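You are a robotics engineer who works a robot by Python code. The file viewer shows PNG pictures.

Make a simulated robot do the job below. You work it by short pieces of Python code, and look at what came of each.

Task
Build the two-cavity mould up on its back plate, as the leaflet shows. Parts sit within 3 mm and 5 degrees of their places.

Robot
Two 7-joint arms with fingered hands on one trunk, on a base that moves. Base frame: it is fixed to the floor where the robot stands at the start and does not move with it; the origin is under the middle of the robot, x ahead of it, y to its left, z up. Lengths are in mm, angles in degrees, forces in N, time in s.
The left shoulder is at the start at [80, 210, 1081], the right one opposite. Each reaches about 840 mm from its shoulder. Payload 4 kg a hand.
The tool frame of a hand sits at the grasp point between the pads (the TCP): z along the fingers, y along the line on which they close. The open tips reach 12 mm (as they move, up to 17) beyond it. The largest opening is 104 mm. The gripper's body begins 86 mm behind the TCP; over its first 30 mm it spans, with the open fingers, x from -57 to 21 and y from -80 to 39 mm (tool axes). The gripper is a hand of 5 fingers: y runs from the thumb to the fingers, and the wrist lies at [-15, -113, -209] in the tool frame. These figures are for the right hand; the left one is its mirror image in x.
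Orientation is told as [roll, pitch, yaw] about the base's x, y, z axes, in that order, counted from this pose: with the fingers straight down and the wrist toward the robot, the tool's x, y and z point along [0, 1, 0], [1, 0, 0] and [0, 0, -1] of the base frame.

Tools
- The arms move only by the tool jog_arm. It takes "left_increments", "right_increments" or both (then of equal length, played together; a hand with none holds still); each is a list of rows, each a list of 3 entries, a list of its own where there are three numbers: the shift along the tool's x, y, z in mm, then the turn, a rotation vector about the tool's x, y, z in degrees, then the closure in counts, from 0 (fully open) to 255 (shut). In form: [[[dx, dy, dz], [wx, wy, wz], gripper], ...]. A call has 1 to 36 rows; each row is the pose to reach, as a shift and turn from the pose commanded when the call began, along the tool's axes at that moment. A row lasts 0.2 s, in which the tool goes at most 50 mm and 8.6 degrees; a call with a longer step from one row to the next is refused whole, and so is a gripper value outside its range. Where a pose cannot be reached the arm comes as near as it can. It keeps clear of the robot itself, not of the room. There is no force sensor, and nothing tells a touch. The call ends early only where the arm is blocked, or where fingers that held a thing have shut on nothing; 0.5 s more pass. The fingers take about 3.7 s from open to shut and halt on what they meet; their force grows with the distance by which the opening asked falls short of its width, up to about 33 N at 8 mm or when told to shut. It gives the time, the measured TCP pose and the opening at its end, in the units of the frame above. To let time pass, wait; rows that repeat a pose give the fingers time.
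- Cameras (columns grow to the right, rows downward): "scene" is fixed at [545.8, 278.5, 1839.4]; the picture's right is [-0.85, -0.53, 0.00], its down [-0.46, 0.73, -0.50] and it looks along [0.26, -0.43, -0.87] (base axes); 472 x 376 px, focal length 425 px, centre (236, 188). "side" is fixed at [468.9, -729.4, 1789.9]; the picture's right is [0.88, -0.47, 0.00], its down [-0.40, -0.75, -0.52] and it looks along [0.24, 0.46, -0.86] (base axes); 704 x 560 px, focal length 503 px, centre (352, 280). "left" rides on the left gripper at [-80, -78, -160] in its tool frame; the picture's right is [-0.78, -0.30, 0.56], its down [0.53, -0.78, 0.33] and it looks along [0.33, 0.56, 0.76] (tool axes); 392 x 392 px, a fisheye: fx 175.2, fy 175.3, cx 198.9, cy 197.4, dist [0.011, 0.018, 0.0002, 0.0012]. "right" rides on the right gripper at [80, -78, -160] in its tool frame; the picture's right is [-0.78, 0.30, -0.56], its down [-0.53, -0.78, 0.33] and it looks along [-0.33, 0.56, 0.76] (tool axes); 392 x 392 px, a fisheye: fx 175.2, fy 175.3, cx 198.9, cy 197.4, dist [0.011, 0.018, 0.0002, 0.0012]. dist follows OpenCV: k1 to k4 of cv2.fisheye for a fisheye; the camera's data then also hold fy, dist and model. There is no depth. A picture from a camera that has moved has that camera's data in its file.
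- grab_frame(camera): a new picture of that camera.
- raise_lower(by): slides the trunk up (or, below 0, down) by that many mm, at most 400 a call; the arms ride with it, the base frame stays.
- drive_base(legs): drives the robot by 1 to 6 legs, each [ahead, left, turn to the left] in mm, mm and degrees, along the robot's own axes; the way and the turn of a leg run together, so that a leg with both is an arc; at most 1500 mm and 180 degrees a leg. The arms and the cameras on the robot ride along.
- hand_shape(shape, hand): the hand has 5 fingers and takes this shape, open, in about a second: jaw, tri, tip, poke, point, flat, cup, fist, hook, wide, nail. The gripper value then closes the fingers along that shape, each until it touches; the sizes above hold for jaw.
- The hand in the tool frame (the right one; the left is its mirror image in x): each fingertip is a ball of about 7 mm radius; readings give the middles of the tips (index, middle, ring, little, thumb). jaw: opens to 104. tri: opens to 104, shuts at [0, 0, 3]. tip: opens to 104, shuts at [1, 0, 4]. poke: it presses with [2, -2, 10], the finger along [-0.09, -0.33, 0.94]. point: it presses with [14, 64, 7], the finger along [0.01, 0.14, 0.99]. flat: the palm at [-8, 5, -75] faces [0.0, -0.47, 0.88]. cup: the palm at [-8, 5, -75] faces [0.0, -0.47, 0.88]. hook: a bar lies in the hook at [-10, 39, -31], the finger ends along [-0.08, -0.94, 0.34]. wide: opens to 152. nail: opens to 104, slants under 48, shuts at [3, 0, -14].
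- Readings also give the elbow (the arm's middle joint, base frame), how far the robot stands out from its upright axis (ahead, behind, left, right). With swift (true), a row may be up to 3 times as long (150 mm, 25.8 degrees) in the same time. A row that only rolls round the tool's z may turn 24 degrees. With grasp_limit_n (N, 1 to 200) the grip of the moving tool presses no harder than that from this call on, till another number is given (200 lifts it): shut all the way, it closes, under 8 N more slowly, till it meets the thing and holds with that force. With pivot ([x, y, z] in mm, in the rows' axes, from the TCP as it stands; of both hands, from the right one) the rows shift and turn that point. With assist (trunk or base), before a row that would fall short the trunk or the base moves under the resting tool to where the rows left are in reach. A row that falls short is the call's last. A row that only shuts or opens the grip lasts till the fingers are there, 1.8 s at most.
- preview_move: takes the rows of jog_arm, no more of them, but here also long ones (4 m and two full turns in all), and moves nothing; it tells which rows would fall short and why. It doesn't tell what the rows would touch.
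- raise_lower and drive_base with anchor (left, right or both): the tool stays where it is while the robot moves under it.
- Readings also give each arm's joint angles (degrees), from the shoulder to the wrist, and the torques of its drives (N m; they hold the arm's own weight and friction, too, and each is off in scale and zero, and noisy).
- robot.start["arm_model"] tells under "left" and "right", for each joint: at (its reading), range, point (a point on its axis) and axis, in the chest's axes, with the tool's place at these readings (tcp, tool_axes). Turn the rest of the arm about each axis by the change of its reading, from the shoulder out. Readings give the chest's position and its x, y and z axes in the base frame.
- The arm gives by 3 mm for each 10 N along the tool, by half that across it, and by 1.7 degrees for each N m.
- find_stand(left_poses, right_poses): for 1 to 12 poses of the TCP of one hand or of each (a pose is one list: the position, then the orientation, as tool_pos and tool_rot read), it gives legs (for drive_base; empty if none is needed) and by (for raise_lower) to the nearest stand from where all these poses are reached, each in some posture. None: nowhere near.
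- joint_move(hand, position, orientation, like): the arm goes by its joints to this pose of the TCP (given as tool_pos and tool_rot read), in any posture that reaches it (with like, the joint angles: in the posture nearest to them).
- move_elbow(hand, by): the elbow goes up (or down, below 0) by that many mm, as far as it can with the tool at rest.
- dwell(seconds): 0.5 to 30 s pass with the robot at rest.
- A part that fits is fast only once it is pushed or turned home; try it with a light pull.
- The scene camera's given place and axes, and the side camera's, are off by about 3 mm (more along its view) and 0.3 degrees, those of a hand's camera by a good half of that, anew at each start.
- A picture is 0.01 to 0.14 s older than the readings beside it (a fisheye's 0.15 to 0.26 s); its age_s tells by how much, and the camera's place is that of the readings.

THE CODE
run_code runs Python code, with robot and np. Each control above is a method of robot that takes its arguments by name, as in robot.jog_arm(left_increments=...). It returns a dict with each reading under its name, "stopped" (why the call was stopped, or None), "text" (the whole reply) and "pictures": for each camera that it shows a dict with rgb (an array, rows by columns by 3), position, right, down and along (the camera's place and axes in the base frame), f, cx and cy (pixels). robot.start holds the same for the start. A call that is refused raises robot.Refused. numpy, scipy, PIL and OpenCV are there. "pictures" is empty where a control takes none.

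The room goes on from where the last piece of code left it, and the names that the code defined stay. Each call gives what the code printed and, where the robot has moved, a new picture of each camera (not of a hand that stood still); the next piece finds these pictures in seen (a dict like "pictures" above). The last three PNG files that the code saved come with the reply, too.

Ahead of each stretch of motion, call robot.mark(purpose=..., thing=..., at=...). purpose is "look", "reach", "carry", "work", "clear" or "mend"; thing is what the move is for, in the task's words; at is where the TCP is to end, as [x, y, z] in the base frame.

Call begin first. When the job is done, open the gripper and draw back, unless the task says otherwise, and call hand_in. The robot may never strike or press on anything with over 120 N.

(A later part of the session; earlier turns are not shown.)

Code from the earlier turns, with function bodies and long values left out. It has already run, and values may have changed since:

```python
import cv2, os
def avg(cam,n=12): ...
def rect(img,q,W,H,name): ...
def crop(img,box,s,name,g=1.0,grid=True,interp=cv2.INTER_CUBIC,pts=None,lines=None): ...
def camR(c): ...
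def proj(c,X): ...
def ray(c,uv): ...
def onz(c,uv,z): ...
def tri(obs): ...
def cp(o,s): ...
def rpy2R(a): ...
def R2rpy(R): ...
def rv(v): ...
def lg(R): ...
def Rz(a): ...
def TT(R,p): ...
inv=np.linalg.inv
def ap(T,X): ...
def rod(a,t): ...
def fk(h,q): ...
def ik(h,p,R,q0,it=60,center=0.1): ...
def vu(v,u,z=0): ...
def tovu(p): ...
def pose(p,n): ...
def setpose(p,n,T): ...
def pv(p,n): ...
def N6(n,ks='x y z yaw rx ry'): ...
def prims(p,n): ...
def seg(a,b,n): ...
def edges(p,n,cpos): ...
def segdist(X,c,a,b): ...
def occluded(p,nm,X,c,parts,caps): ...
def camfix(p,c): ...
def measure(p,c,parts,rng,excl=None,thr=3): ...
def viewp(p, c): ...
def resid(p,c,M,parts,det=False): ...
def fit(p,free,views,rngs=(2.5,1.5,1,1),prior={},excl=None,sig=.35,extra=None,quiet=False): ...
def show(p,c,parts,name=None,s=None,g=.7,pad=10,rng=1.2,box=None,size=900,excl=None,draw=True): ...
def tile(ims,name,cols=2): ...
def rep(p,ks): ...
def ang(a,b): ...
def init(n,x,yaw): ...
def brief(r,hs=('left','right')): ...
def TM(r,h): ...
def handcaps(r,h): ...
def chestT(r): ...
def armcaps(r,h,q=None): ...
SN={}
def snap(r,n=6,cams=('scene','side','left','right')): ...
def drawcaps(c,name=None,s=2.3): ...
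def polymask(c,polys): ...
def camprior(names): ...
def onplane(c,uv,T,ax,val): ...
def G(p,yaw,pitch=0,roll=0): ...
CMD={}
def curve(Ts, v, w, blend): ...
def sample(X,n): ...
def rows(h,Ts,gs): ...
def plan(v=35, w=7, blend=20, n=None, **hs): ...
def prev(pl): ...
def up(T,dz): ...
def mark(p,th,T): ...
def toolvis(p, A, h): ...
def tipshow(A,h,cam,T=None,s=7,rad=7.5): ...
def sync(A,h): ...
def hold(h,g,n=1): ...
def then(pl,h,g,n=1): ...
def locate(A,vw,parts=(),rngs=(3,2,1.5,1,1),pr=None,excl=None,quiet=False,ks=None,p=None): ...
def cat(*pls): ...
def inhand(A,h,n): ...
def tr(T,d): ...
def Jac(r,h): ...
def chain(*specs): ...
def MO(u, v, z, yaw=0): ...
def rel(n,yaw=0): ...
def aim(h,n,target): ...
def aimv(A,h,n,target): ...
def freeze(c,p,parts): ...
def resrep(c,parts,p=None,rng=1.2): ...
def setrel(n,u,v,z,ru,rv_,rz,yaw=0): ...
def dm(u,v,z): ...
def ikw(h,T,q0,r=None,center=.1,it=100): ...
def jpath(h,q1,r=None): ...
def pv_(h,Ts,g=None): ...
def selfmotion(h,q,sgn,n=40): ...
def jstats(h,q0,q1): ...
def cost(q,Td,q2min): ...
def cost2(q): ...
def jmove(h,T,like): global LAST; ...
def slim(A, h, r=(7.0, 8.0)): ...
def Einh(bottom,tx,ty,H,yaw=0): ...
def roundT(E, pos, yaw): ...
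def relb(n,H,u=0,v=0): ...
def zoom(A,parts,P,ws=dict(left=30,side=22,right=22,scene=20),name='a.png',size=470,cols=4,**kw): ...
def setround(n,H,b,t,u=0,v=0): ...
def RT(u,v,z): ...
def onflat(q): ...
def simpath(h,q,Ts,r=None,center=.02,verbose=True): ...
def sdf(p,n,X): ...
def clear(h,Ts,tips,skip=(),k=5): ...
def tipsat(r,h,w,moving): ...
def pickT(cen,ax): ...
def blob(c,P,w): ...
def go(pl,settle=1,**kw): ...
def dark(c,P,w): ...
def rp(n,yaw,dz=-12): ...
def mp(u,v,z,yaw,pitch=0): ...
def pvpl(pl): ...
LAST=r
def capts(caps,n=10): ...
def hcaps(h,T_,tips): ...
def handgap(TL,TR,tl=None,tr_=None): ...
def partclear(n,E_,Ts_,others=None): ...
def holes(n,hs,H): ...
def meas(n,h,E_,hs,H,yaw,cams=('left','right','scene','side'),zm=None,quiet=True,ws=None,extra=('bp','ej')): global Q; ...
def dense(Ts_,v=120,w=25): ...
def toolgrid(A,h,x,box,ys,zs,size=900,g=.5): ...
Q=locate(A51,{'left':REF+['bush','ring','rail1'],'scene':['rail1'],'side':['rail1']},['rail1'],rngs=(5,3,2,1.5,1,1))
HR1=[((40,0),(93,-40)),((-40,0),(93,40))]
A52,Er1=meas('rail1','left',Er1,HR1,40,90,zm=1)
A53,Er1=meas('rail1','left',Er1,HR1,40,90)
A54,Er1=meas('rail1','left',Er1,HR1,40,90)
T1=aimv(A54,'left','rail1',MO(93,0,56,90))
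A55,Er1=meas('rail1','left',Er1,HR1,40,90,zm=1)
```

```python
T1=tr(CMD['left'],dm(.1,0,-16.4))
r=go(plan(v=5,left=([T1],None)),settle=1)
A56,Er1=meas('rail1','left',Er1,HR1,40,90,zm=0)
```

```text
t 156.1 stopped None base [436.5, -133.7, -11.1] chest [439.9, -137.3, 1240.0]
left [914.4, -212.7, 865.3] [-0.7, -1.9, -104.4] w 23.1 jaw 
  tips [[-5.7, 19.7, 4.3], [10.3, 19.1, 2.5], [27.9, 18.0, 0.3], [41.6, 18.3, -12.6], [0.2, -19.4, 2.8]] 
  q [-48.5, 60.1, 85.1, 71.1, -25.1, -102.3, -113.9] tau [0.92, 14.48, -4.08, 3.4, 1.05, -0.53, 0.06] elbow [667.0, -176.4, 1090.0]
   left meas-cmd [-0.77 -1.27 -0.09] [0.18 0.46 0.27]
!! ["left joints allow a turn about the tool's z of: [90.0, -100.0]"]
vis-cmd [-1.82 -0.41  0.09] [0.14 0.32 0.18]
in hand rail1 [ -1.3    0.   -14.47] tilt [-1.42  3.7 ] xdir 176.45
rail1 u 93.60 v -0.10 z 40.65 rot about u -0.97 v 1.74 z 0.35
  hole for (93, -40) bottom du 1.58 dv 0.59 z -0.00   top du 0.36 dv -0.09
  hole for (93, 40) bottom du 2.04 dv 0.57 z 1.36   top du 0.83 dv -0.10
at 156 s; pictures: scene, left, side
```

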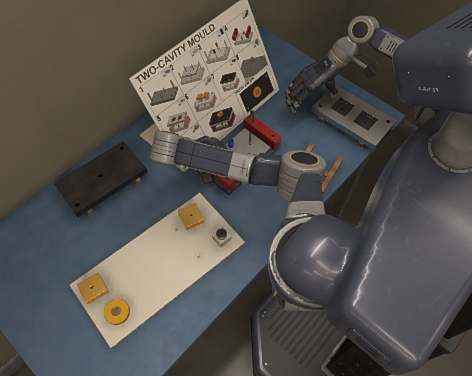

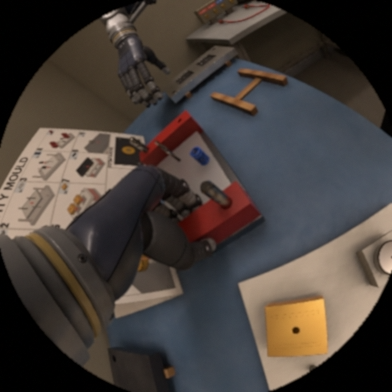

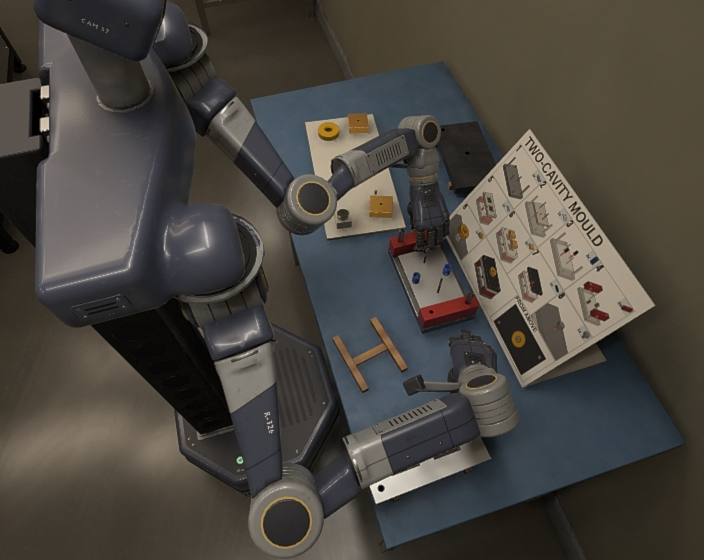

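```python
setrel('rail1',93,0,40,0,0,0,90); setrel('rail2',-93.1,-.4,40,0,0,-.3,-90)
print(robot.start['left_joint angles'],robot.start['right_joint angles'])
Tu=up(CMD['left'],85)
qU=simpath('left',LAST['left_joint angles'],[Tu])
Tw=rp('ins2',-31.1,55)
def manifold(h,T_,N=150,seed=0):
    rg=np.array(robot.start['arm_model'][h]['range']); rs=np.random.RandomState(seed); o=[]
    for i in range(N):
        q_,e,mg,Ps=ikw(h,T_,rs.uniform(rg[:,0]*.8,rg[:,1]*.8),center=0,it=80)
        if e<1 and mg>3: o.append((q_,mg,tovu(ap(chestT(LAST),Ps[3]))))
    return o
M_=manifold('left',Tw)
def jp(h,q0,q1,tips):
    Tc=chestT(LAST); o=[]
    for t in np.linspace(0,1,21):
        p,R,Ps,As=fk(h,q0+(q1-q0)*t); o.append(Tc@TT(R,p))
    return o
for q_,mg,el in sorted([m for m in M_ if m[0][1]>0 and m[0][5]<0],key=lambda m:m[0][2]):
    Ts_=jp('left',qU,q_,None); P_=np.array([tovu(T_[:3,3]) for T_ in Ts_]); tp_=np.vstack([ap(T_,LAST['left_fingertips']) for T_ in Ts_])
    print(q_.round(0),'mg %.0f'%mg,el.round(0),'mid',P_[10].round(0),'zmin %.0f zmax %.0f'%(P_[:,2].min(),P_[:,2].max()),'leaf %.0f'%sdf(Q,'leaf',tp_).min(),'len %.0f'%np.linalg.norm(np.diff(P_,axis=0),axis=1).sum())
```

```text
[-32.6, 99.9, 33.6, 74.4, -56.6, -115.5, -24.9] [50.7, 98.3, -31.5, 80.9, 68.2, -115.4, 19.4]
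    [ -49.   69.   81.   78.  -31. -112. -112.] err 0.0 margin 3 elbow [ 702.  -62. 1128.]
[  36.  108. -139.  114.   21.  -30.  108.] mg 8 [ 753.  337. 1347.] mid [1000.  -54. 1530.] zmin 903 zmax 1530 leaf 85 len 1552
[  44.  101. -131.  114.   30.  -34.   90.] mg 16 [ 735.  374. 1309.] mid [1034.   -7. 1495.] zmin 903 zmax 1495 leaf 82 len 1429
[  52.   90. -121.  114.   35.  -42.   72.] mg 26 [ 707.  407. 1249.] mid [1068.   54. 1439.] zmin 903 zmax 1439 leaf 80 len 1267
[  53.   88. -120.  114.   36.  -43.   70.] mg 27 [ 703.  410. 1241.] mid [1071.   62. 1431.] zmin 903 zmax 1431 leaf 80 len 1246
[  56.   81. -115.  114.   37.  -48.   60.] mg 32 [ 684.  419. 1201.] mid [1084.   97. 1392.] zmin 903 zmax 1392 leaf 79 len 1148
[  58.   78. -113.  114.   37.  -50.   57.] mg 33 [ 677.  420. 1187.] mid [1088.  109. 1378.] zmin 903 zmax 1378 leaf 79 len 1115
[  62.   68. -108.  114.   37.  -56.   47.] mg 33 [ 652.  417. 1135.] mid [1095.  150. 1322.] zmin 903 zmax 1322 leaf 79 len 997
[  63.   63. -105.  114.   36.  -59.   42.] mg 33 [ 640.  411. 1110.] mid [1096.  169. 1295.] zmin 903 zmax 1295 leaf 79 len 943
[ 66.  52. -99. 114.  33. -66.  31.] mg 33 [ 613.  385. 1057.] mid [1090.  208. 1230.] zmin 903 zmax 1230 leaf 80 len 830
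[ 68.  37. -91. 114.  29. -73.  18.] mg 33 [ 585.  337. 1002.] mid [1070.  248. 1153.] zmin 903 zmax 1153 leaf 82 len 724
[ 68.  36. -90. 114.  28. -74.  17.] mg 33 [584. 332. 998.] mid [1068.  251. 1147.] zmin 903 zmax 1147 leaf 82 len 718
[ 66.  24. -80. 114.  23. -79.   5.] mg 33 [566. 277. 965.] mid [1042.  273. 1084.] zmin 903 zmax 1086 leaf 82 len 658
[ 64.  21. -77. 114.  22. -80.   2.] mg 33 [563. 262. 959.] mid [1035.  276. 1069.] zmin 903 zmax 1072 leaf 82 len 645
[ 63.  20. -75. 114.  21. -81.   1.] mg 33 [561. 255. 956.] mid [1032.  277. 1063.] zmin 903 zmax 1065 leaf 83 len 638
[ 62.  18. -73. 114.  20. -81.  -0.] mg 33 [560. 248. 954.] mid [1029.  277. 1055.] zmin 903 zmax 1058 leaf 82 len 630
[ 61.  18. -72. 114.  20. -82.  -1.] mg 33 [559. 244. 953.] mid [1027.  277. 1052.] zmin 903 zmax 1055 leaf 82 len 626
[ 57.  15. -65. 114.  18. -83.  -4.] mg 32 [557. 226. 948.] mid [1019.  274. 1035.] zmin 903 zmax 1038 leaf 82 len 602
[ 51.  12. -58. 114.  17. -83.  -7.] mg 32 [555. 212. 945.] mid [1013.  267. 1020.] zmin 903 zmax 1023 leaf 80 len 575
[ 50.  12. -56. 114.  16. -84.  -7.] mg 31 [555. 209. 944.] mid [1012.  265. 1017.] zmin 903 zmax 1020 leaf 80 len 569
[ 48.  11. -55. 114.  16. -84.  -8.] mg 31 [554. 207. 944.] mid [1011.  264. 1015.] zmin 903 zmax 1018 leaf 80 len 564
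[ 47.  11. -53. 114.  16. -84.  -8.] mg 31 [554. 205. 943.] mid [1010.  262. 1013.] zmin 903 zmax 1015 leaf 80 len 557
[ 44.  10. -50. 114.  15. -84.  -9.] mg 31 [554. 200. 943.] mid [1008.  257. 1007.] zmin 903 zmax 1010 leaf 79 len 544
[ 43.  10. -48. 114.  15. -84.  -9.] mg 31 [554. 198. 943.] mid [1008.  255. 1005.] zmin 903 zmax 1008 leaf 79 len 538
[ 33.   9. -37. 114.  14. -85. -11.] mg 30 [553. 186. 941.] mid [1002.  238.  991.] zmin 903 zmax 993 leaf 78 len 494
[ 32.   8. -36. 114.  14. -85. -12.] mg 30 [553. 185. 941.] mid [1002.  237.  990.] zmin 903 zmax 991 leaf 78 len 490
[ 29.   8. -33. 114.  14. -85. -12.] mg 30 [552. 183. 941.] mid [1001.  232.  986.] zmin 903 zmax 988 leaf 77 len 478
[ 26.   8. -30. 114.  13. -85. -12.] mg 30 [552. 180. 941.] mid [999. 227. 983.] zmin 903 zmax 984 leaf 77 len 465
[ 19.   7. -22. 114.  13. -85. -14.] mg 30 [552. 174. 940.] mid [995. 213. 974.] zmin 903 zmax 974 leaf 77 len 433
[  7.   7.  -9. 114.  12. -86. -15.] mg 29 [552. 166. 940.] mid [988. 191. 960.] zmin 903 zmax 960 leaf 78 len 382
[  2.   7.  -4. 114.  12. -86. -16.] mg 29 [552. 163. 940.] mid [985. 181. 953.] zmin 903 zmax 954 leaf 79 len 360
[  1.   7.  -3. 114.  11. -86. -16.] mg 29 [552. 162. 940.] mid [984. 179. 953.] zmin 903 zmax 953 leaf 79 len 357
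[ -4.   7.   3. 114.  11. -86. -16.] mg 29 [552. 158. 940.] mid [980. 168. 946.] zmin 903 zmax 950 leaf 78 len 332
[ -5.   7.   4. 114.  11. -86. -17.] mg 29 [551. 158. 940.] mid [979. 166. 944.] zmin 903 zmax 950 leaf 78 len 328
[-10.   7.   9. 114.  11. -86. -17.] mg 29 [551. 155. 940.] mid [975. 157. 939.] zmin 903 zmax 950 leaf 78 len 310
[-15.   7.  15. 114.  10. -86. -18.] mg 29 [551. 151. 940.] mid [970. 146. 932.] zmin 903 zmax 950 leaf 77 len 286
[-17.   7.  16. 114.  10. -86. -18.] mg 29 [551. 150. 940.] mid [969. 144. 931.] zmin 903 zmax 950 leaf 77 len 281
[-20.   7.  20. 114.  10. -86. -18.] mg 29 [551. 147. 940.] mid [965. 137. 927.] zmin 903 zmax 950 leaf 78 len 268
[-28.   8.  29. 114.   9. -86. -20.] mg 29 [551. 141. 941.] mid [956. 121. 917.] zmin 903 zmax 950 leaf 79 len 237
[-29.   8.  30. 114.   9. -86. -20.] mg 29 [551. 140. 941.] mid [955. 119. 916.] zmin 903 zmax 950 leaf 79 len 233
[-30.   8.  31. 114.   9. -86. -20.] mg 29 [551. 140. 941.] mid [955. 118. 915.] zmin 903 zmax 950 leaf 79 len 232
[-32.   8.  33. 114.   9. -86. -20.] mg 29 [551. 138. 941.] mid [953. 114. 913.] zmin 903 zmax 950 leaf 79 len 225
[-32.   8.  33. 114.   9. -87. -20.] mg 28 [551. 137. 941.] mid [952. 113. 912.] zmin 903 zmax 950 leaf 79 len 223
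[-38.   9.  40. 114.   8. -87. -21.] mg 28 [552. 132. 941.] mid [945. 102. 906.] zmin 903 zmax 950 leaf 79 len 205
[-38.   9.  40. 114.   8. -87. -21.] mg 28 [552. 131. 942.] mid [944. 101. 905.] zmin 903 zmax 950 leaf 79 len 204
[-39.   9.  41. 114.   8. -87. -22.] mg 28 [552. 130. 942.] mid [943.  99. 904.] zmin 903 zmax 950 leaf 79 len 201
[-45.  10.  48. 114.   7. -87. -23.] mg 28 [552. 123. 942.] mid [935.  89. 897.] zmin 896 zmax 950 leaf 81 len 187
[-46.  10.  49. 114.   7. -87. -23.] mg 28 [552. 122. 943.] mid [934.  87. 896.] zmin 895 zmax 950 leaf 81 len 185
[-50.  11.  53. 114.   6. -87. -24.] mg 28 [552. 116. 943.] mid [928.  79. 892.] zmin 891 zmax 950 leaf 82 len 179
[-51.  11.  55. 114.   6. -87. -25.] mg 28 [552. 113. 944.] mid [927.  77. 891.] zmin 890 zmax 950 leaf 82 len 177
[-57.  14.  63. 114.   5. -87. -27.] mg 28 [553.  99. 947.] mid [917.  63. 885.] zmin 883 zmax 950 leaf 85 len 175
[-61.  16.  68. 114.   3. -87. -30.] mg 28 [555.  86. 950.] mid [911.  55. 882.] zmin 879 zmax 950 leaf 87 len 177
[-64.  18.  72. 114.   2. -88. -32.] mg 27 [556.  74. 953.] mid [907.  48. 880.] zmin 878 zmax 950 leaf 89 len 180
[-65.  19.  74. 114.   1. -88. -33.] mg 27 [557.  69. 955.] mid [906.  46. 880.] zmin 877 zmax 950 leaf 90 len 181
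[-66.  20.  76. 114.   0. -88. -35.] mg 27 [558.  61. 957.] mid [904.  42. 880.] zmin 877 zmax 950 leaf 90 len 182
[-67.  22.  78. 114.  -1. -88. -36.] mg 27 [559.  54. 960.] mid [903.  40. 880.] zmin 877 zmax 950 leaf 91 len 183
[-69.  28.  84. 114.  -4. -87. -42.] mg 28 [565.  25. 974.] mid [902.  30. 882.] zmin 879 zmax 950 leaf 93 len 183
[-70.  44.  94. 114. -14. -85. -58.] mg 30 [ 588.  -42. 1024.] mid [911.  16. 897.] zmin 891 zmax 950 leaf 94 len 169
[-69.  48.  97. 114. -16. -84. -62.] mg 31 [ 596.  -57. 1042.] mid [915.  14. 902.] zmin 895 zmax 950 leaf 94 len 164
[-66.  63. 105. 114. -24. -78. -77.] mg 33 [ 629.  -94. 1110.] mid [934.  12. 920.] zmin 903 zmax 950 leaf 89 len 154
[-61.  76. 112. 114. -29. -73. -89.] mg 33 [ 659. -105. 1174.] mid [953.  16. 935.] zmin 903 zmax 950 leaf 83 len 164
[-59.  81. 115. 114. -31. -70. -94.] mg 32 [ 672. -104. 1200.] mid [960.  19. 941.] zmin 903 zmax 951 leaf 81 len 173
[ -48.   98.  128.  114.  -36.  -58. -113.] mg 19 [ 719.  -71. 1295.] mid [990.  42. 957.] zmin 903 zmax 963 leaf 70 len 228
[ -47.  100.  130.  114.  -37.  -57. -115.] mg 17 [ 724.  -64. 1305.] mid [993.  45. 958.] zmin 903 zmax 964 leaf 69 len 235
[ -43.  105.  135.  114.  -37.  -53. -121.] mg 12 [ 736.  -45. 1329.] mid [1001.   56.  960.] zmin 903 zmax 967 leaf 66 len 254
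at 156 s; pictures: none, as the robot has not moved
```

```python
ims=[]
for k in range(16,24):
    r_=SN[k]['r']; print(k,r_['right_tool_pos'],r_['right_tool_rot'],r_['right_grip_width'],r_['left_tool_pos'],'left' in SN[k])
def ortho(A,cam,T_,x=0,ys=(-100,100),zs=(-130,30),s=4.4,g=.5):
    cc=camfix(Q,A[cam]); Y,Z=np.meshgrid(np.arange(ys[0],ys[1],1/s),np.arange(zs[0],zs[1],1/s))
    U=proj(cc,ap(T_,np.c_[np.full(Y.size,x),Y.ravel(),Z.ravel()])).reshape(*Y.shape,2).astype(np.float32)
    o=cv2.remap(np.float32(A[cam]['avg']),U[...,0]-.5,U[...,1]-.5,cv2.INTER_CUBIC); o=(np.clip(o/255,0,1)**g*255).astype(np.uint8).copy()
    for y in range(ys[0],ys[1],10):
        for z_ in range(zs[0],zs[1],10): cv2.circle(o,(int((y-ys[0])*s),int((z_-zs[0])*s)),2 if y%50==0 and z_%50==0 else 1,(0,255,0),-1)
    d=ap(inv(T_),cc['position']); cv2.putText(o,'%d %s cam at %s'%(A['k'],cam,d.round(0)),(5,15),0,.5,(255,255,0),1)
    return o
tile([ortho(SN[k],'left',TM(SN[k]['r'],'right')) for k in (17,19,20,21)],'a.png',2)
```

```text
16 [690.7, -392.4, 846.1] [0.0, -7.2, 91.3] 93.7 [911.2, 20.3, 949.7] True
17 [892.8, -301.1, 890.2] [-0.2, -7.7, -11.3] 93.6 [912.5, 21.9, 950.3] True
18 [892.7, -301.9, 883.6] [0.7, -7.4, -11.2] 93.6 [912.5, 21.9, 950.3] True
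19 [892.7, -301.2, 872.7] [1.0, -7.0, -11.0] 93.6 [912.4, 21.8, 950.4] True
20 [894.2, -301.1, 856.7] [1.0, -7.0, -10.9] 114.5 [912.3, 21.9, 950.4] True
21 [860.6, -348.7, 954.1] [0.0, -5.5, 3.9] 118.9 [913.1, 24.4, 906.5] True
22 [789.3, -530.4, 906.0] [-0.1, -0.2, 54.0] 118.9 [917.6, 23.5, 849.9] True
23 [789.3, -530.4, 905.9] [-0.1, -0.2, 54.0] 118.9 [917.4, 24.8, 850.4] True
at 156 s; pictures: a.png
```

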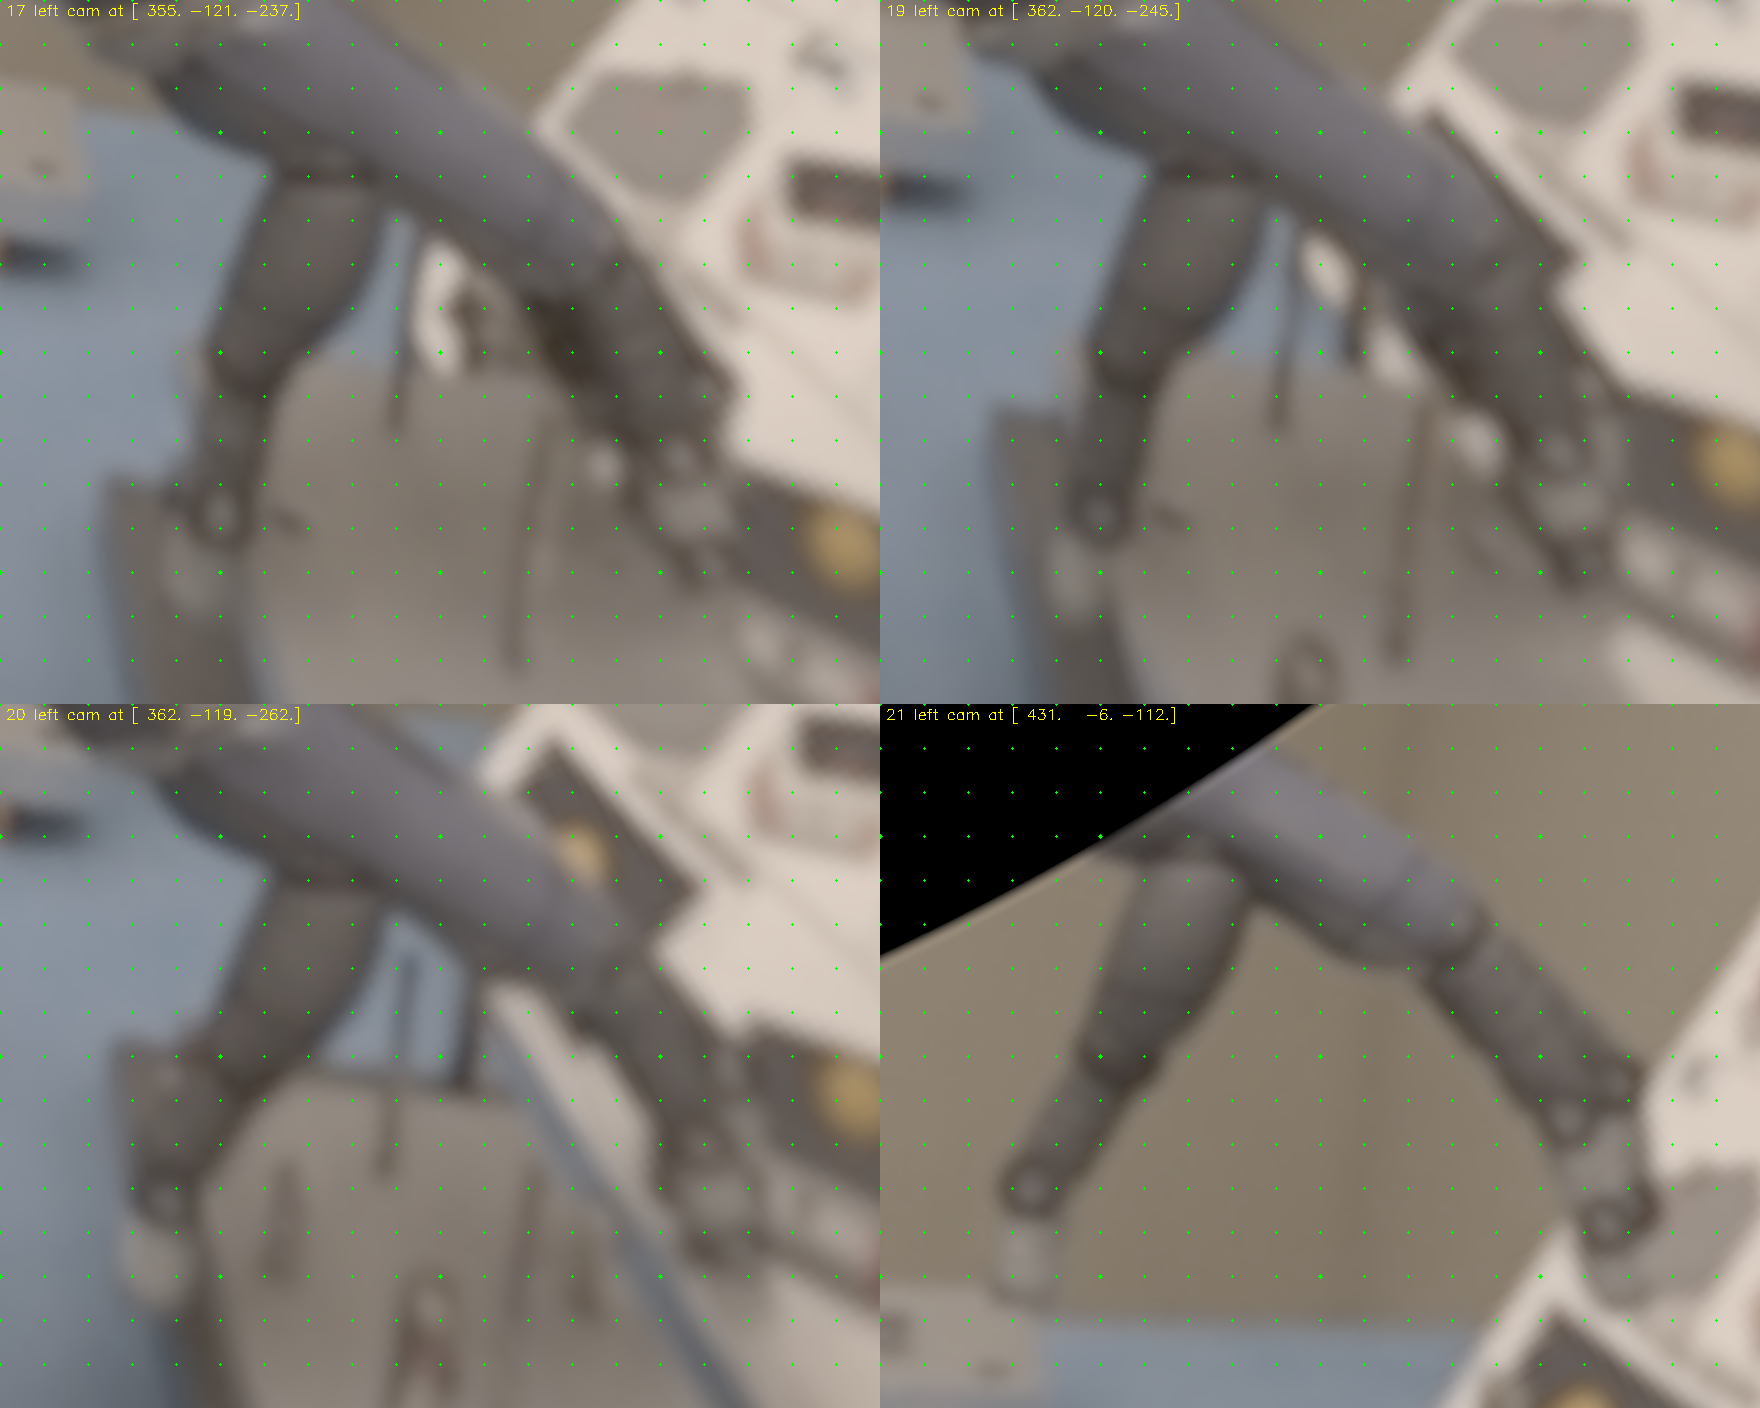

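```python
REF=['bp','ej','mat','leaf','tp','cv','ins2','ins1','rail2','rail1']
def plategrip(n,yaw,h,pitch=-5,depth=14.2,xo=3):
    # tips' mid point (tool z -1) lies 'depth' under the top's middle
    T_=G(pose(Q,n)[:3,3]-[0,0,depth],yaw,pitch); return T_@TT(np.eye(3),[xo if h=='right' else -xo,0,1])
Tcv=plategrip('cv',Q['cv.yaw']+90,'right')
mark('clear','rail',Tu)
r=go(hold('left',164,1),settle=0)
mark('reach','cavity plate',Tcv)
pl=plan(v=22,w=5,left=([Tu],164),right=([up(Tcv,42)],22))
print(len(pl['left'][0])); clear('right',pl['right'][0],LAST['right_fingertips'])
r=go(pl,settle=0)
A57=snap(r)
Q=locate(A57,{'left':REF,'right':REF,'scene':['rail1','rail2','bp','ej','cv'],'side':['rail1','rail2','bp','ej','cv']},['rail1','rail2'],ks='x y z yaw',rngs=(5,3,2,1.5,1,1))
rel('rail1',90);rel('rail2',-90);rel('ej',180)
zoom(A57,['rail1','rail2','bp','ej','sl1','sl2'],MO(30,0,20)[:3,3],ws=dict(left=75,side=65,scene=55),size=600,rng=0,cols=3)
```

```text
t 157.3 stopped None base [436.5, -133.6, -11.1] chest [439.7, -137.1, 1240.0]
left [914.1, -212.2, 865.0] [-0.7, -2.0, -104.4] w 37.3 jaw 
  tips [[-6.3, 25.9, 4.2], [11.0, 26.0, 4.1], [28.3, 27.5, 0.6], [41.7, 27.4, -12.0], [0.0, -27.1, 2.7]] 
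  q [-48.5, 60.0, 85.1, 71.1, -25.1, -102.3, -113.9] tau [0.28, 13.1, -3.34, 2.6, 0.86, -0.47, 0.02] elbow [667.0, -176.4, 1090.0]
   left meas-cmd [-1.07 -0.77 -0.39] [0.09 0.49 0.27]
!! ["left joints allow a turn about the tool's z of: [90.0, -100.0]"]
9
cv/thD 12@8  cv/midD 24@8  cv/idxD 25@8  cv/ringD 28@8
t 159.6 stopped None base [436.5, -133.7, -11.1] chest [437.2, -136.8, 1240.3]
left [913.7, -210.6, 948.6] [-0.6, -1.9, -104.4] w 37.4 jaw 
  tips [[-6.3, 25.9, 4.2], [11.0, 26.0, 4.1], [28.3, 27.5, 0.6], [41.7, 27.4, -12.0], [0.0, -27.1, 2.7]] 
  q [-49.1, 67.4, 79.6, 78.0, -29.7, -112.2, -110.5] tau [0.6, 13.59, -3.71, 2.23, 0.8, -0.31, 0.06] elbow [677.1, -193.1, 1120.8]
right [676.5, -601.2, 879.9] [-0.5, -5.2, 81.4] w 138.8 wide 
  tips [[5.4, 76.1, -8.4], [-11.2, 76.0, -8.2], [-26.6, 77.3, -10.9], [-43.6, 73.0, -31.8], [0.4, -77.4, -9.2]] 
  q [92.3, 61.5, -87.4, 75.0, 101.7, -98.5, -108.0] tau [-1.55, 10.9, 4.8, 2.0, 0.9, -0.31, -0.23] elbow [393.6, -608.5, 1096.6]
   left meas-cmd [-1.47  0.83 -1.79] [0.16 0.36 0.27]
   right meas-cmd [ 0.86 -1.25 -1.81] [ 0.12 -0.52  0.06]
!! ["left joints allow a turn about the tool's z of: [80.0, -250.0]", "right joints allow a turn about the tool's z of: [190.0, -90.0]"]
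fit n [1417, 1090, 525, 700] rms px [0.218, 0.16, 0.18, 0.187]
  rail1 [ 912.48 -211.48  879.15  168.73    0.      0.  ] sd [0.15 0.07 0.14 0.11 0.   0.  ]
  rail2 [ 875.34 -394.3   879.49  -11.62    0.      0.  ] sd [0.14 0.07 0.1  0.12 0.   0.  ]
  L57 [ 1.84 -0.26  0.25  0.08  0.04 -0.15] sd [0.12 0.1  0.06 0.01 0.02 0.02]
  R57 [-0.02  0.02 -0.53  0.13  0.1   0.02] sd [0.12 0.11 0.14 0.02 0.02 0.02]
  tool left [ 912.72 -211.12  949.23] [  -0.5    -1.88 -104.51] vis-cmd [-2.44  0.31 -1.16] [0.15 0.27 0.17]
  tool right [ 675.94 -599.5   879.92] [-0.42 -5.16 81.44] vis-cmd [ 0.3   0.45 -1.79] [ 0.1  -0.44  0.11]
rail1 u 93.25 v 0.12 z 39.85 rot about u 0.00 v -0.00 z -0.02
rail2 u -93.31 v -0.65 z 40.19 rot about u 0.00 v -0.00 z -0.38
ej u -0.14 v -0.03 z 11.67 rot about u -0.06 v 0.05 z -0.24
at 160 s; pictures: scene, right, left, side, a.png
```

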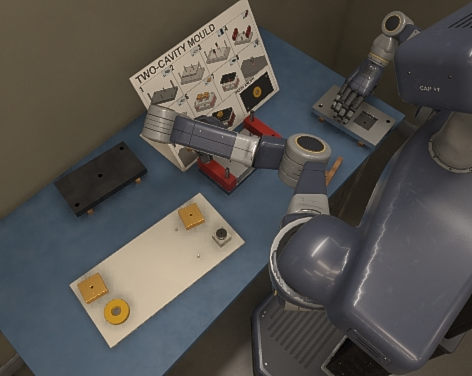

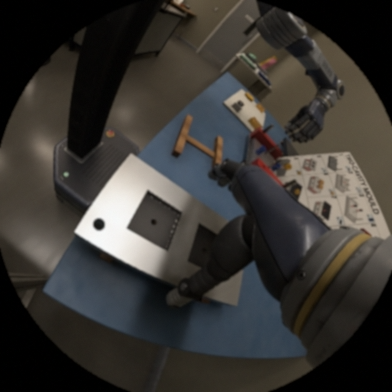

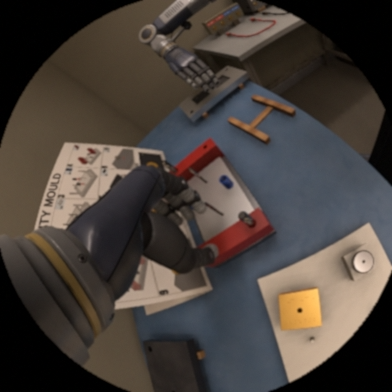

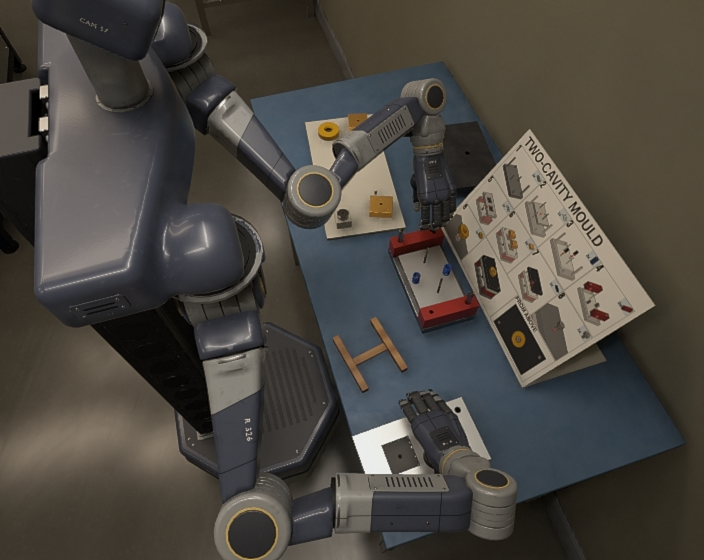

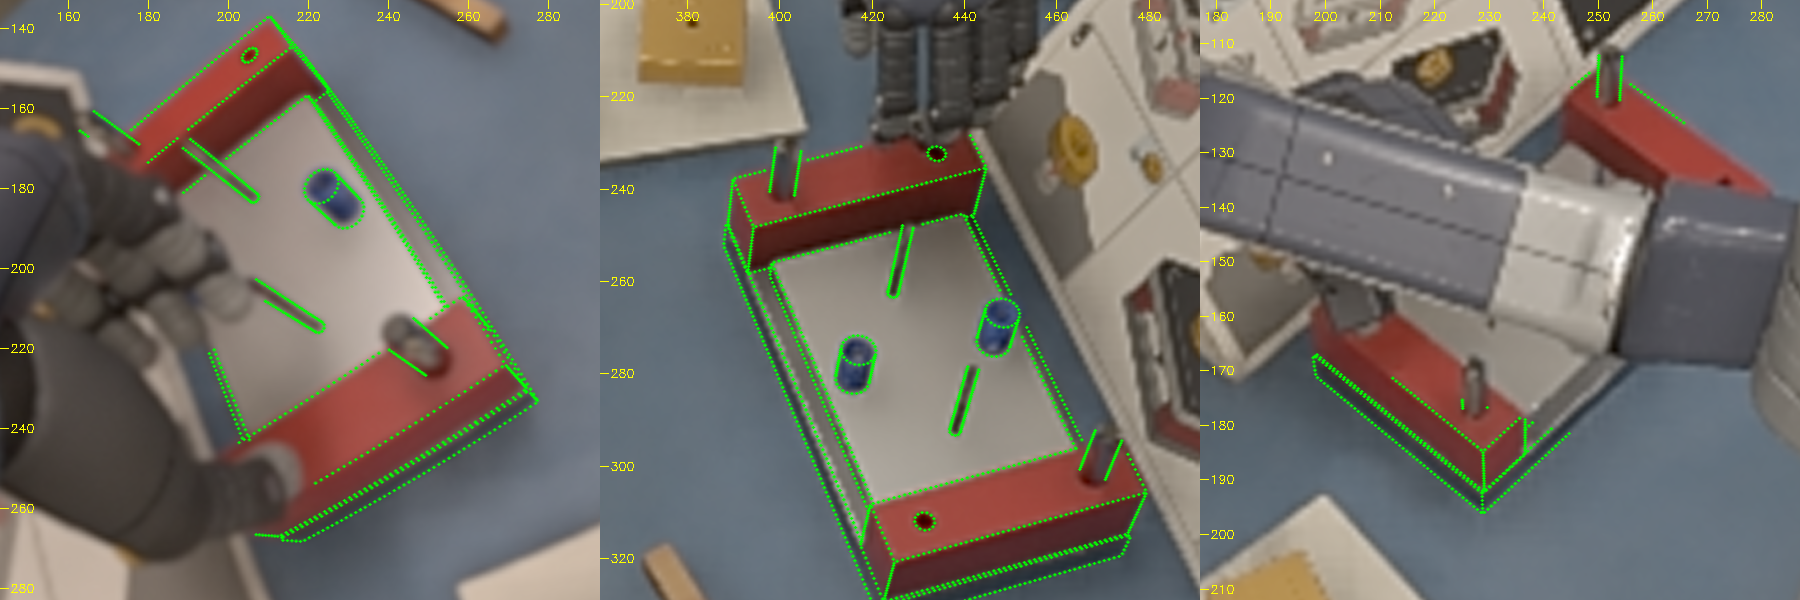

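```python
Tw=rp('ins2',-31.1,55)
qw,e,mg,Ps=ikw('left',Tw,np.array([29,8,-33,114,14,-85,-12.]),center=0); print(qw,e)
Ts_=jp('left',np.array(LAST['left_joint angles']),qw,None)
clear('left',Ts_,LAST['left_fingertips']); jpath('left',qw)
```

```text
[ 29.06   8.68 -32.88 113.61  13.78 -84.7  -11.83] 1.546678538974519e-13
bp/idxD 36@0  ej/midD 36@0  ej/idxD 37@0
[934. -33. 950.] [  -0.   -2. -105.] lowest tip 947 leaf 109 elbow [ 698.  -61. 1122.]
[971.  46. 957.] [  3.   6. -89.] lowest tip 949 leaf 75 elbow [ 716.  -25. 1091.]
[992. 114. 968.] [  9.  11. -75.] lowest tip 958 leaf 61 elbow [ 725.   13. 1062.]
[1001.  168.  978.] [ 15.  13. -63.] lowest tip 967 leaf 59 elbow [ 724.   52. 1036.]
[1002.  204.  985.] [ 20.  13. -53.] lowest tip 973 leaf 63 elbow [ 716.   90. 1013.]
[998. 224. 984.] [ 24.  12. -46.] lowest tip 972 leaf 68 elbow [699. 123. 993.]
[988. 228. 974.] [ 24.   9. -41.] lowest tip 964 leaf 73 elbow [675. 151. 976.]
[974. 217. 957.] [ 22.   7. -37.] lowest tip 948 leaf 77 elbow [647. 172. 963.]
[953. 192. 935.] [ 18.   4. -35.] lowest tip 927 leaf 84 elbow [615. 184. 953.]
[928. 153. 915.] [ 10.   2. -33.] lowest tip 909 leaf 95 elbow [583. 188. 946.]
[899. 102. 903.] [ -0.   0. -31.] lowest tip 899 leaf 113 elbow [552. 184. 942.]
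at 160 s; pictures: none, as the robot has not moved
```

```python
mark('clear','rail',Tw)
r=jmove('left',Tw,qw)
A58=snap(r)
Q=locate(A58,{'left':REF,'right':REF,'scene':['rail1','rail2','bp','ej','cv'],'side':['rail1','rail2','bp','ej','cv']},['cv'],ks='x y z yaw',rngs=(5,3,2,1.5,1,1))
E=inhand(A58,'right','cv')
zoom(A58,['cv'],pose(Q,'cv')[:3,3],ws=dict(right=110,side=85,scene=55),size=600,rng=0,cols=3)
```

```text
t 163.5 stopped None base [436.5, -133.7, -11.1] chest [438.3, -136.0, 1240.4]
left [901.6, -71.5, 903.8] [0.1, 0.1, -31.0] w 37.5 jaw 
  tips [[-6.3, 25.9, 4.2], [11.0, 26.0, 4.1], [28.3, 27.5, 0.6], [41.7, 27.4, -12.0], [0.0, -27.1, 2.7]] 
  q [27.8, 7.9, -31.5, 114.5, 13.3, -85.0, -12.0] tau [0.16, 5.63, 0.6, 5.17, 0.19, 0.85, 0.02] elbow [571.7, 72.2, 941.4]
fit n [1270, 1098, 928, 725] rms px [0.216, 0.165, 0.167, 0.178]
  cv [ 678.63 -600.5   855.03   -8.71    0.      0.  ] sd [0.08 0.06 0.11 0.04 0.   0.  ]
  L58 [ 1.08  0.47 -0.32 -0.02  0.07 -0.06] sd [0.11 0.08 0.04 0.01 0.01 0.02]
  R58 [ 0.26 -0.21 -0.61  0.19  0.1  -0.04] sd [0.15 0.16 0.16 0.02 0.02 0.02]
  tool left [900.9  -71.84 904.54] [  0.06  -0.12 -30.92] vis-cmd [-1.22 -0.03  1.28] [-0.01 -0.13  0.18]
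  tool right [ 676.08 -599.62  880.28] [-0.3  -5.11 81.37] vis-cmd [ 0.44  0.33 -1.43] [ 0.06 -0.31  0.05]
in hand cv [-2.52 -2.73 25.11] tilt [-0.3  5.1] xdir -179.92
at 164 s; pictures: scene, left, side, a.png
```

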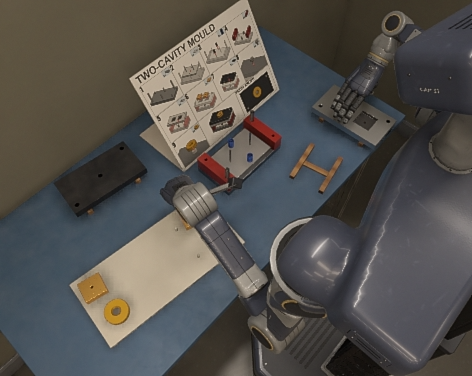

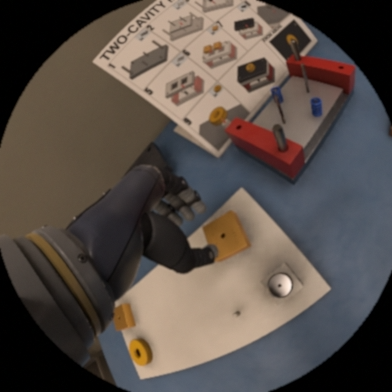

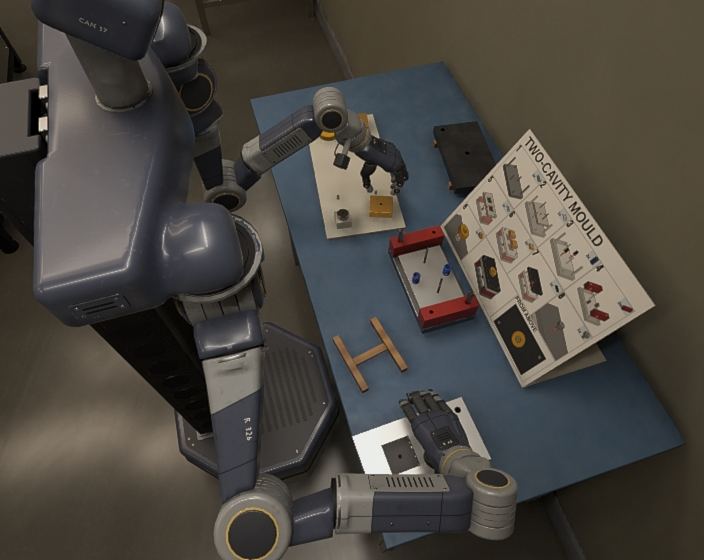

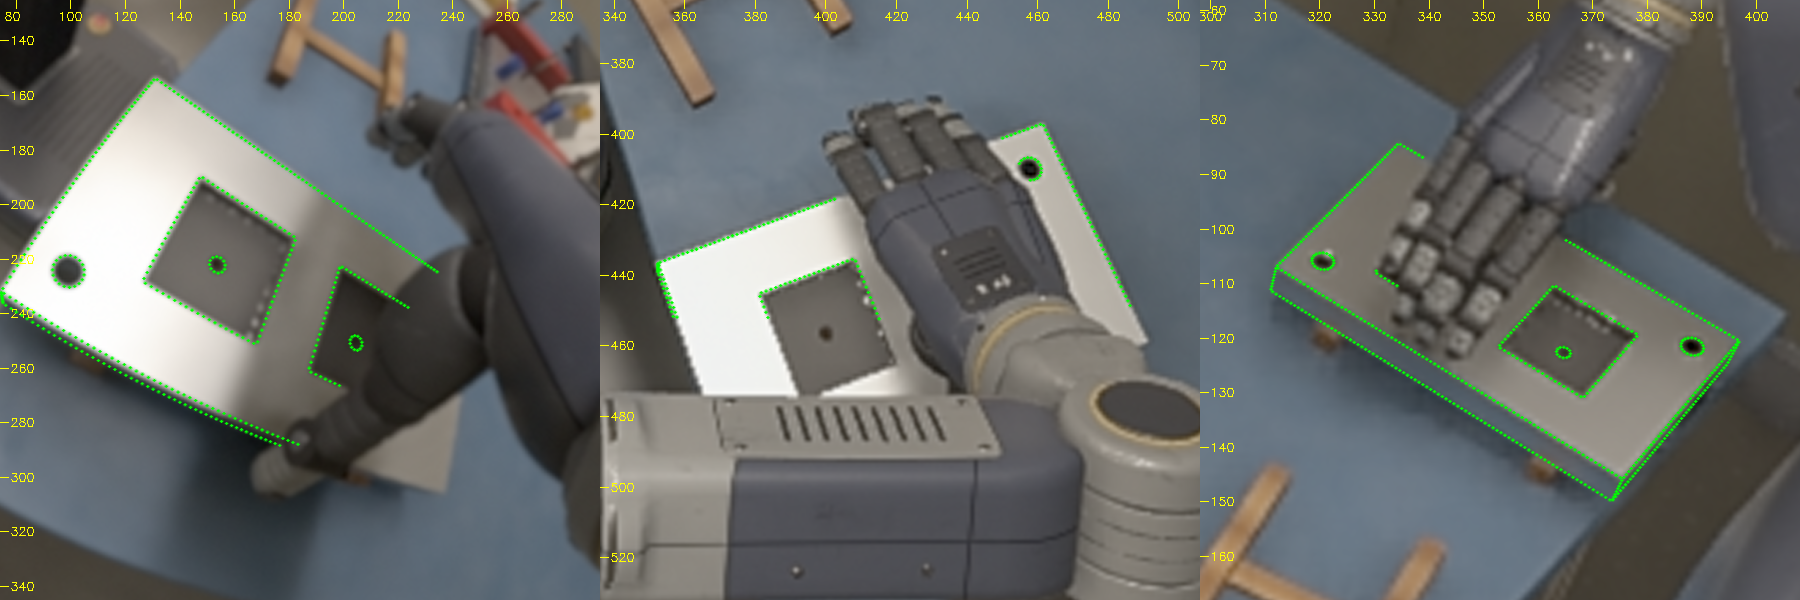

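```python
Tcv=plategrip('cv',Q['cv.yaw']+90,'right',-4.5,13.2,3)
T1=tr(Tcv,-(toolvis(Q,A58,'right')[:3,3]-CMD['right'][:3,3])*.7)
mark('reach','cavity plate',Tcv)
r=go(plan(n=7,right=([T1],[(0,22),(.5,22),(1,36)])),settle=1)
A59=snap(r)
Q=locate(A59,{'right':REF},[]); E=inhand(A59,'right','cv')
def tipsin(A,h,n): print('tips in',n,ap(inv(pose(Q,n))@toolvis(Q,A,h),A['r'][h+'_fingertips']).round(1).tolist())
tipsin(A59,'right','cv')
```

```text
t 165.6 stopped None base [436.5, -133.7, -11.1] chest [438.3, -136.0, 1240.4]
right [676.9, -599.3, 841.6] [-0.2, -4.6, 81.3] w 131.1 wide 
  tips [[6.0, 72.4, -5.9], [-11.0, 71.3, -3.8], [-26.7, 72.9, -7.9], [-42.9, 67.9, -27.9], [-1.0, -73.0, -5.3]] 
  q [91.3, 58.8, -90.1, 70.8, 99.1, -95.3, -111.9] tau [-1.25, 9.69, 4.08, 2.71, 0.94, -0.3, -0.26] elbow [401.2, -600.2, 1084.8]
   right meas-cmd [ 1.53  0.9  -0.24] [ 0.07 -0.21 -0.  ]
!! ["right joints allow a turn about the tool's z of: [90.0, -90.0]"]
fit n [1197] rms px [0.209]
  R59 [-1.2   0.43 -0.59  0.19  0.02 -0.13] sd [0.09 0.08 0.08 0.02 0.02 0.02]
  tool right [ 675.26 -599.92  841.86] [-0.11 -4.51 81.34] vis-cmd [-0.11  0.27  0.02] [-0.   -0.11  0.05]
in hand cv [ -3.44   0.98 -13.13] tilt [-0.11  4.51] xdir -179.95
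tips in cv [[-9.5, 71.8, -1.6], [7.5, 70.8, -3.8], [23.2, 72.1, 0.5], [39.4, 65.6, 20.1], [-2.4, -73.1, -13.6]]
at 166 s; pictures: scene, right, side
```

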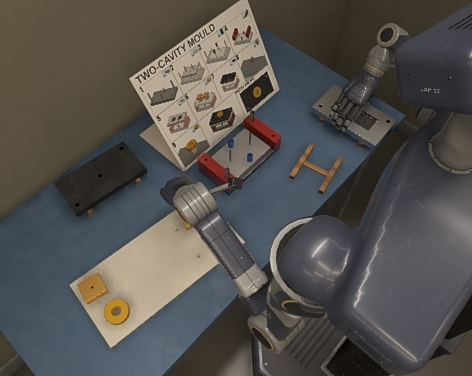

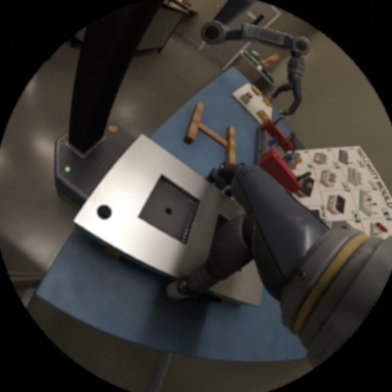

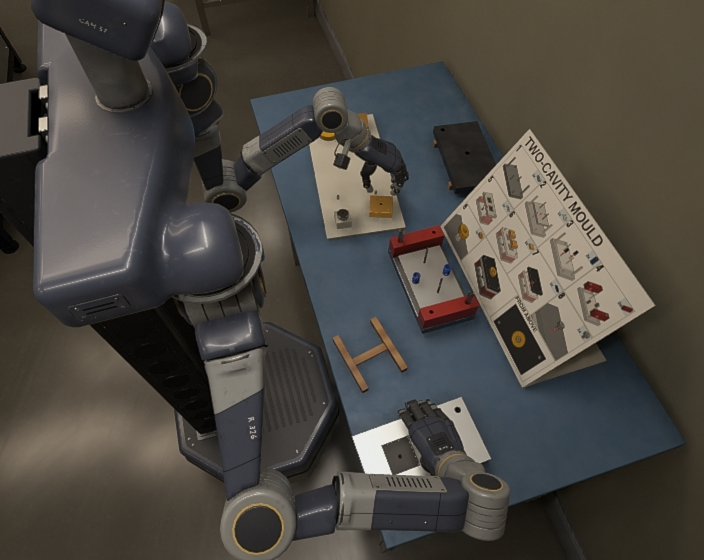

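```python
Tcv=plategrip('cv',Q['cv.yaw']+90,'right',-3.6,14.5,3)
T1=tr(Tcv,-(toolvis(Q,A59,'right')[:3,3]-CMD['right'][:3,3]))
pl=plan(n=2,right=([T1],46)); pl={'right':(pl['right'][0]+[T1,T1],pl['right'][1]+[46,101])}
r=go(pl,settle=0,grasp_limit_n=200)
A60=snap(r); slim(A60,'right')
Q=locate(A60,{'right':REF,'scene':['cv'],'side':['cv']},['cv'],ks='x y z yaw rx ry'); E=inhand(A60,'right','cv'); tipsin(A60,'right','cv')
crop(A60['right']['avg'],[140,230,240,330],8,'a.png',.6);
```

```text
t 167.0 stopped None base [436.5, -133.7, -11.1] chest [438.3, -135.8, 1240.4]
right [677.9, -601.5, 841.4] [-0.1, -3.9, 81.4] w 121.4 wide 
  tips [[5.5, 67.9, -3.2], [-11.2, 67.5, -0.9], [-27.8, 66.8, -2.7], [-43.2, 60.9, -21.0], [0.0, -64.7, -2.4]] 
  q [91.1, 58.8, -90.2, 70.9, 98.5, -94.9, -111.8] tau [-1.68, 9.95, 3.6, 2.02, 0.67, -0.38, -0.23] elbow [401.6, -602.5, 1085.5]
   right meas-cmd [ 2.12 -1.25  1.88] [ 0.28 -0.14  0.11]
!! ["right joints allow a turn about the tool's z of: [90.0, -90.0]"]
fit n [1188, 334, 176] rms px [0.196, 0.155, 0.122]
  cv [ 678.62 -600.46  855.01   -8.74    0.38    0.09] sd [0.07 0.06 0.11 0.04 0.08 0.07]
  R60 [ 0.29 -0.18  0.29  0.19  0.24 -0.09] sd [0.13 0.14 0.12 0.02 0.02 0.02]
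  tool right [ 676.   -599.88  840.25] [ 0.02 -4.   81.42] vis-cmd [0.22 0.37 0.73] [ 0.4  -0.04  0.14]
in hand cv [ -2.67   0.84 -14.73] tilt [-0.07  3.63] xdir -179.83
tips in cv [[-8.4, 67.6, -7.3], [8.3, 67.4, -9.6], [24.9, 66.7, -7.8], [40.3, 59.7, 10.1], [-2.5, -64.6, -16.5]]
at 167 s; pictures: scene, right, side, a.png
```

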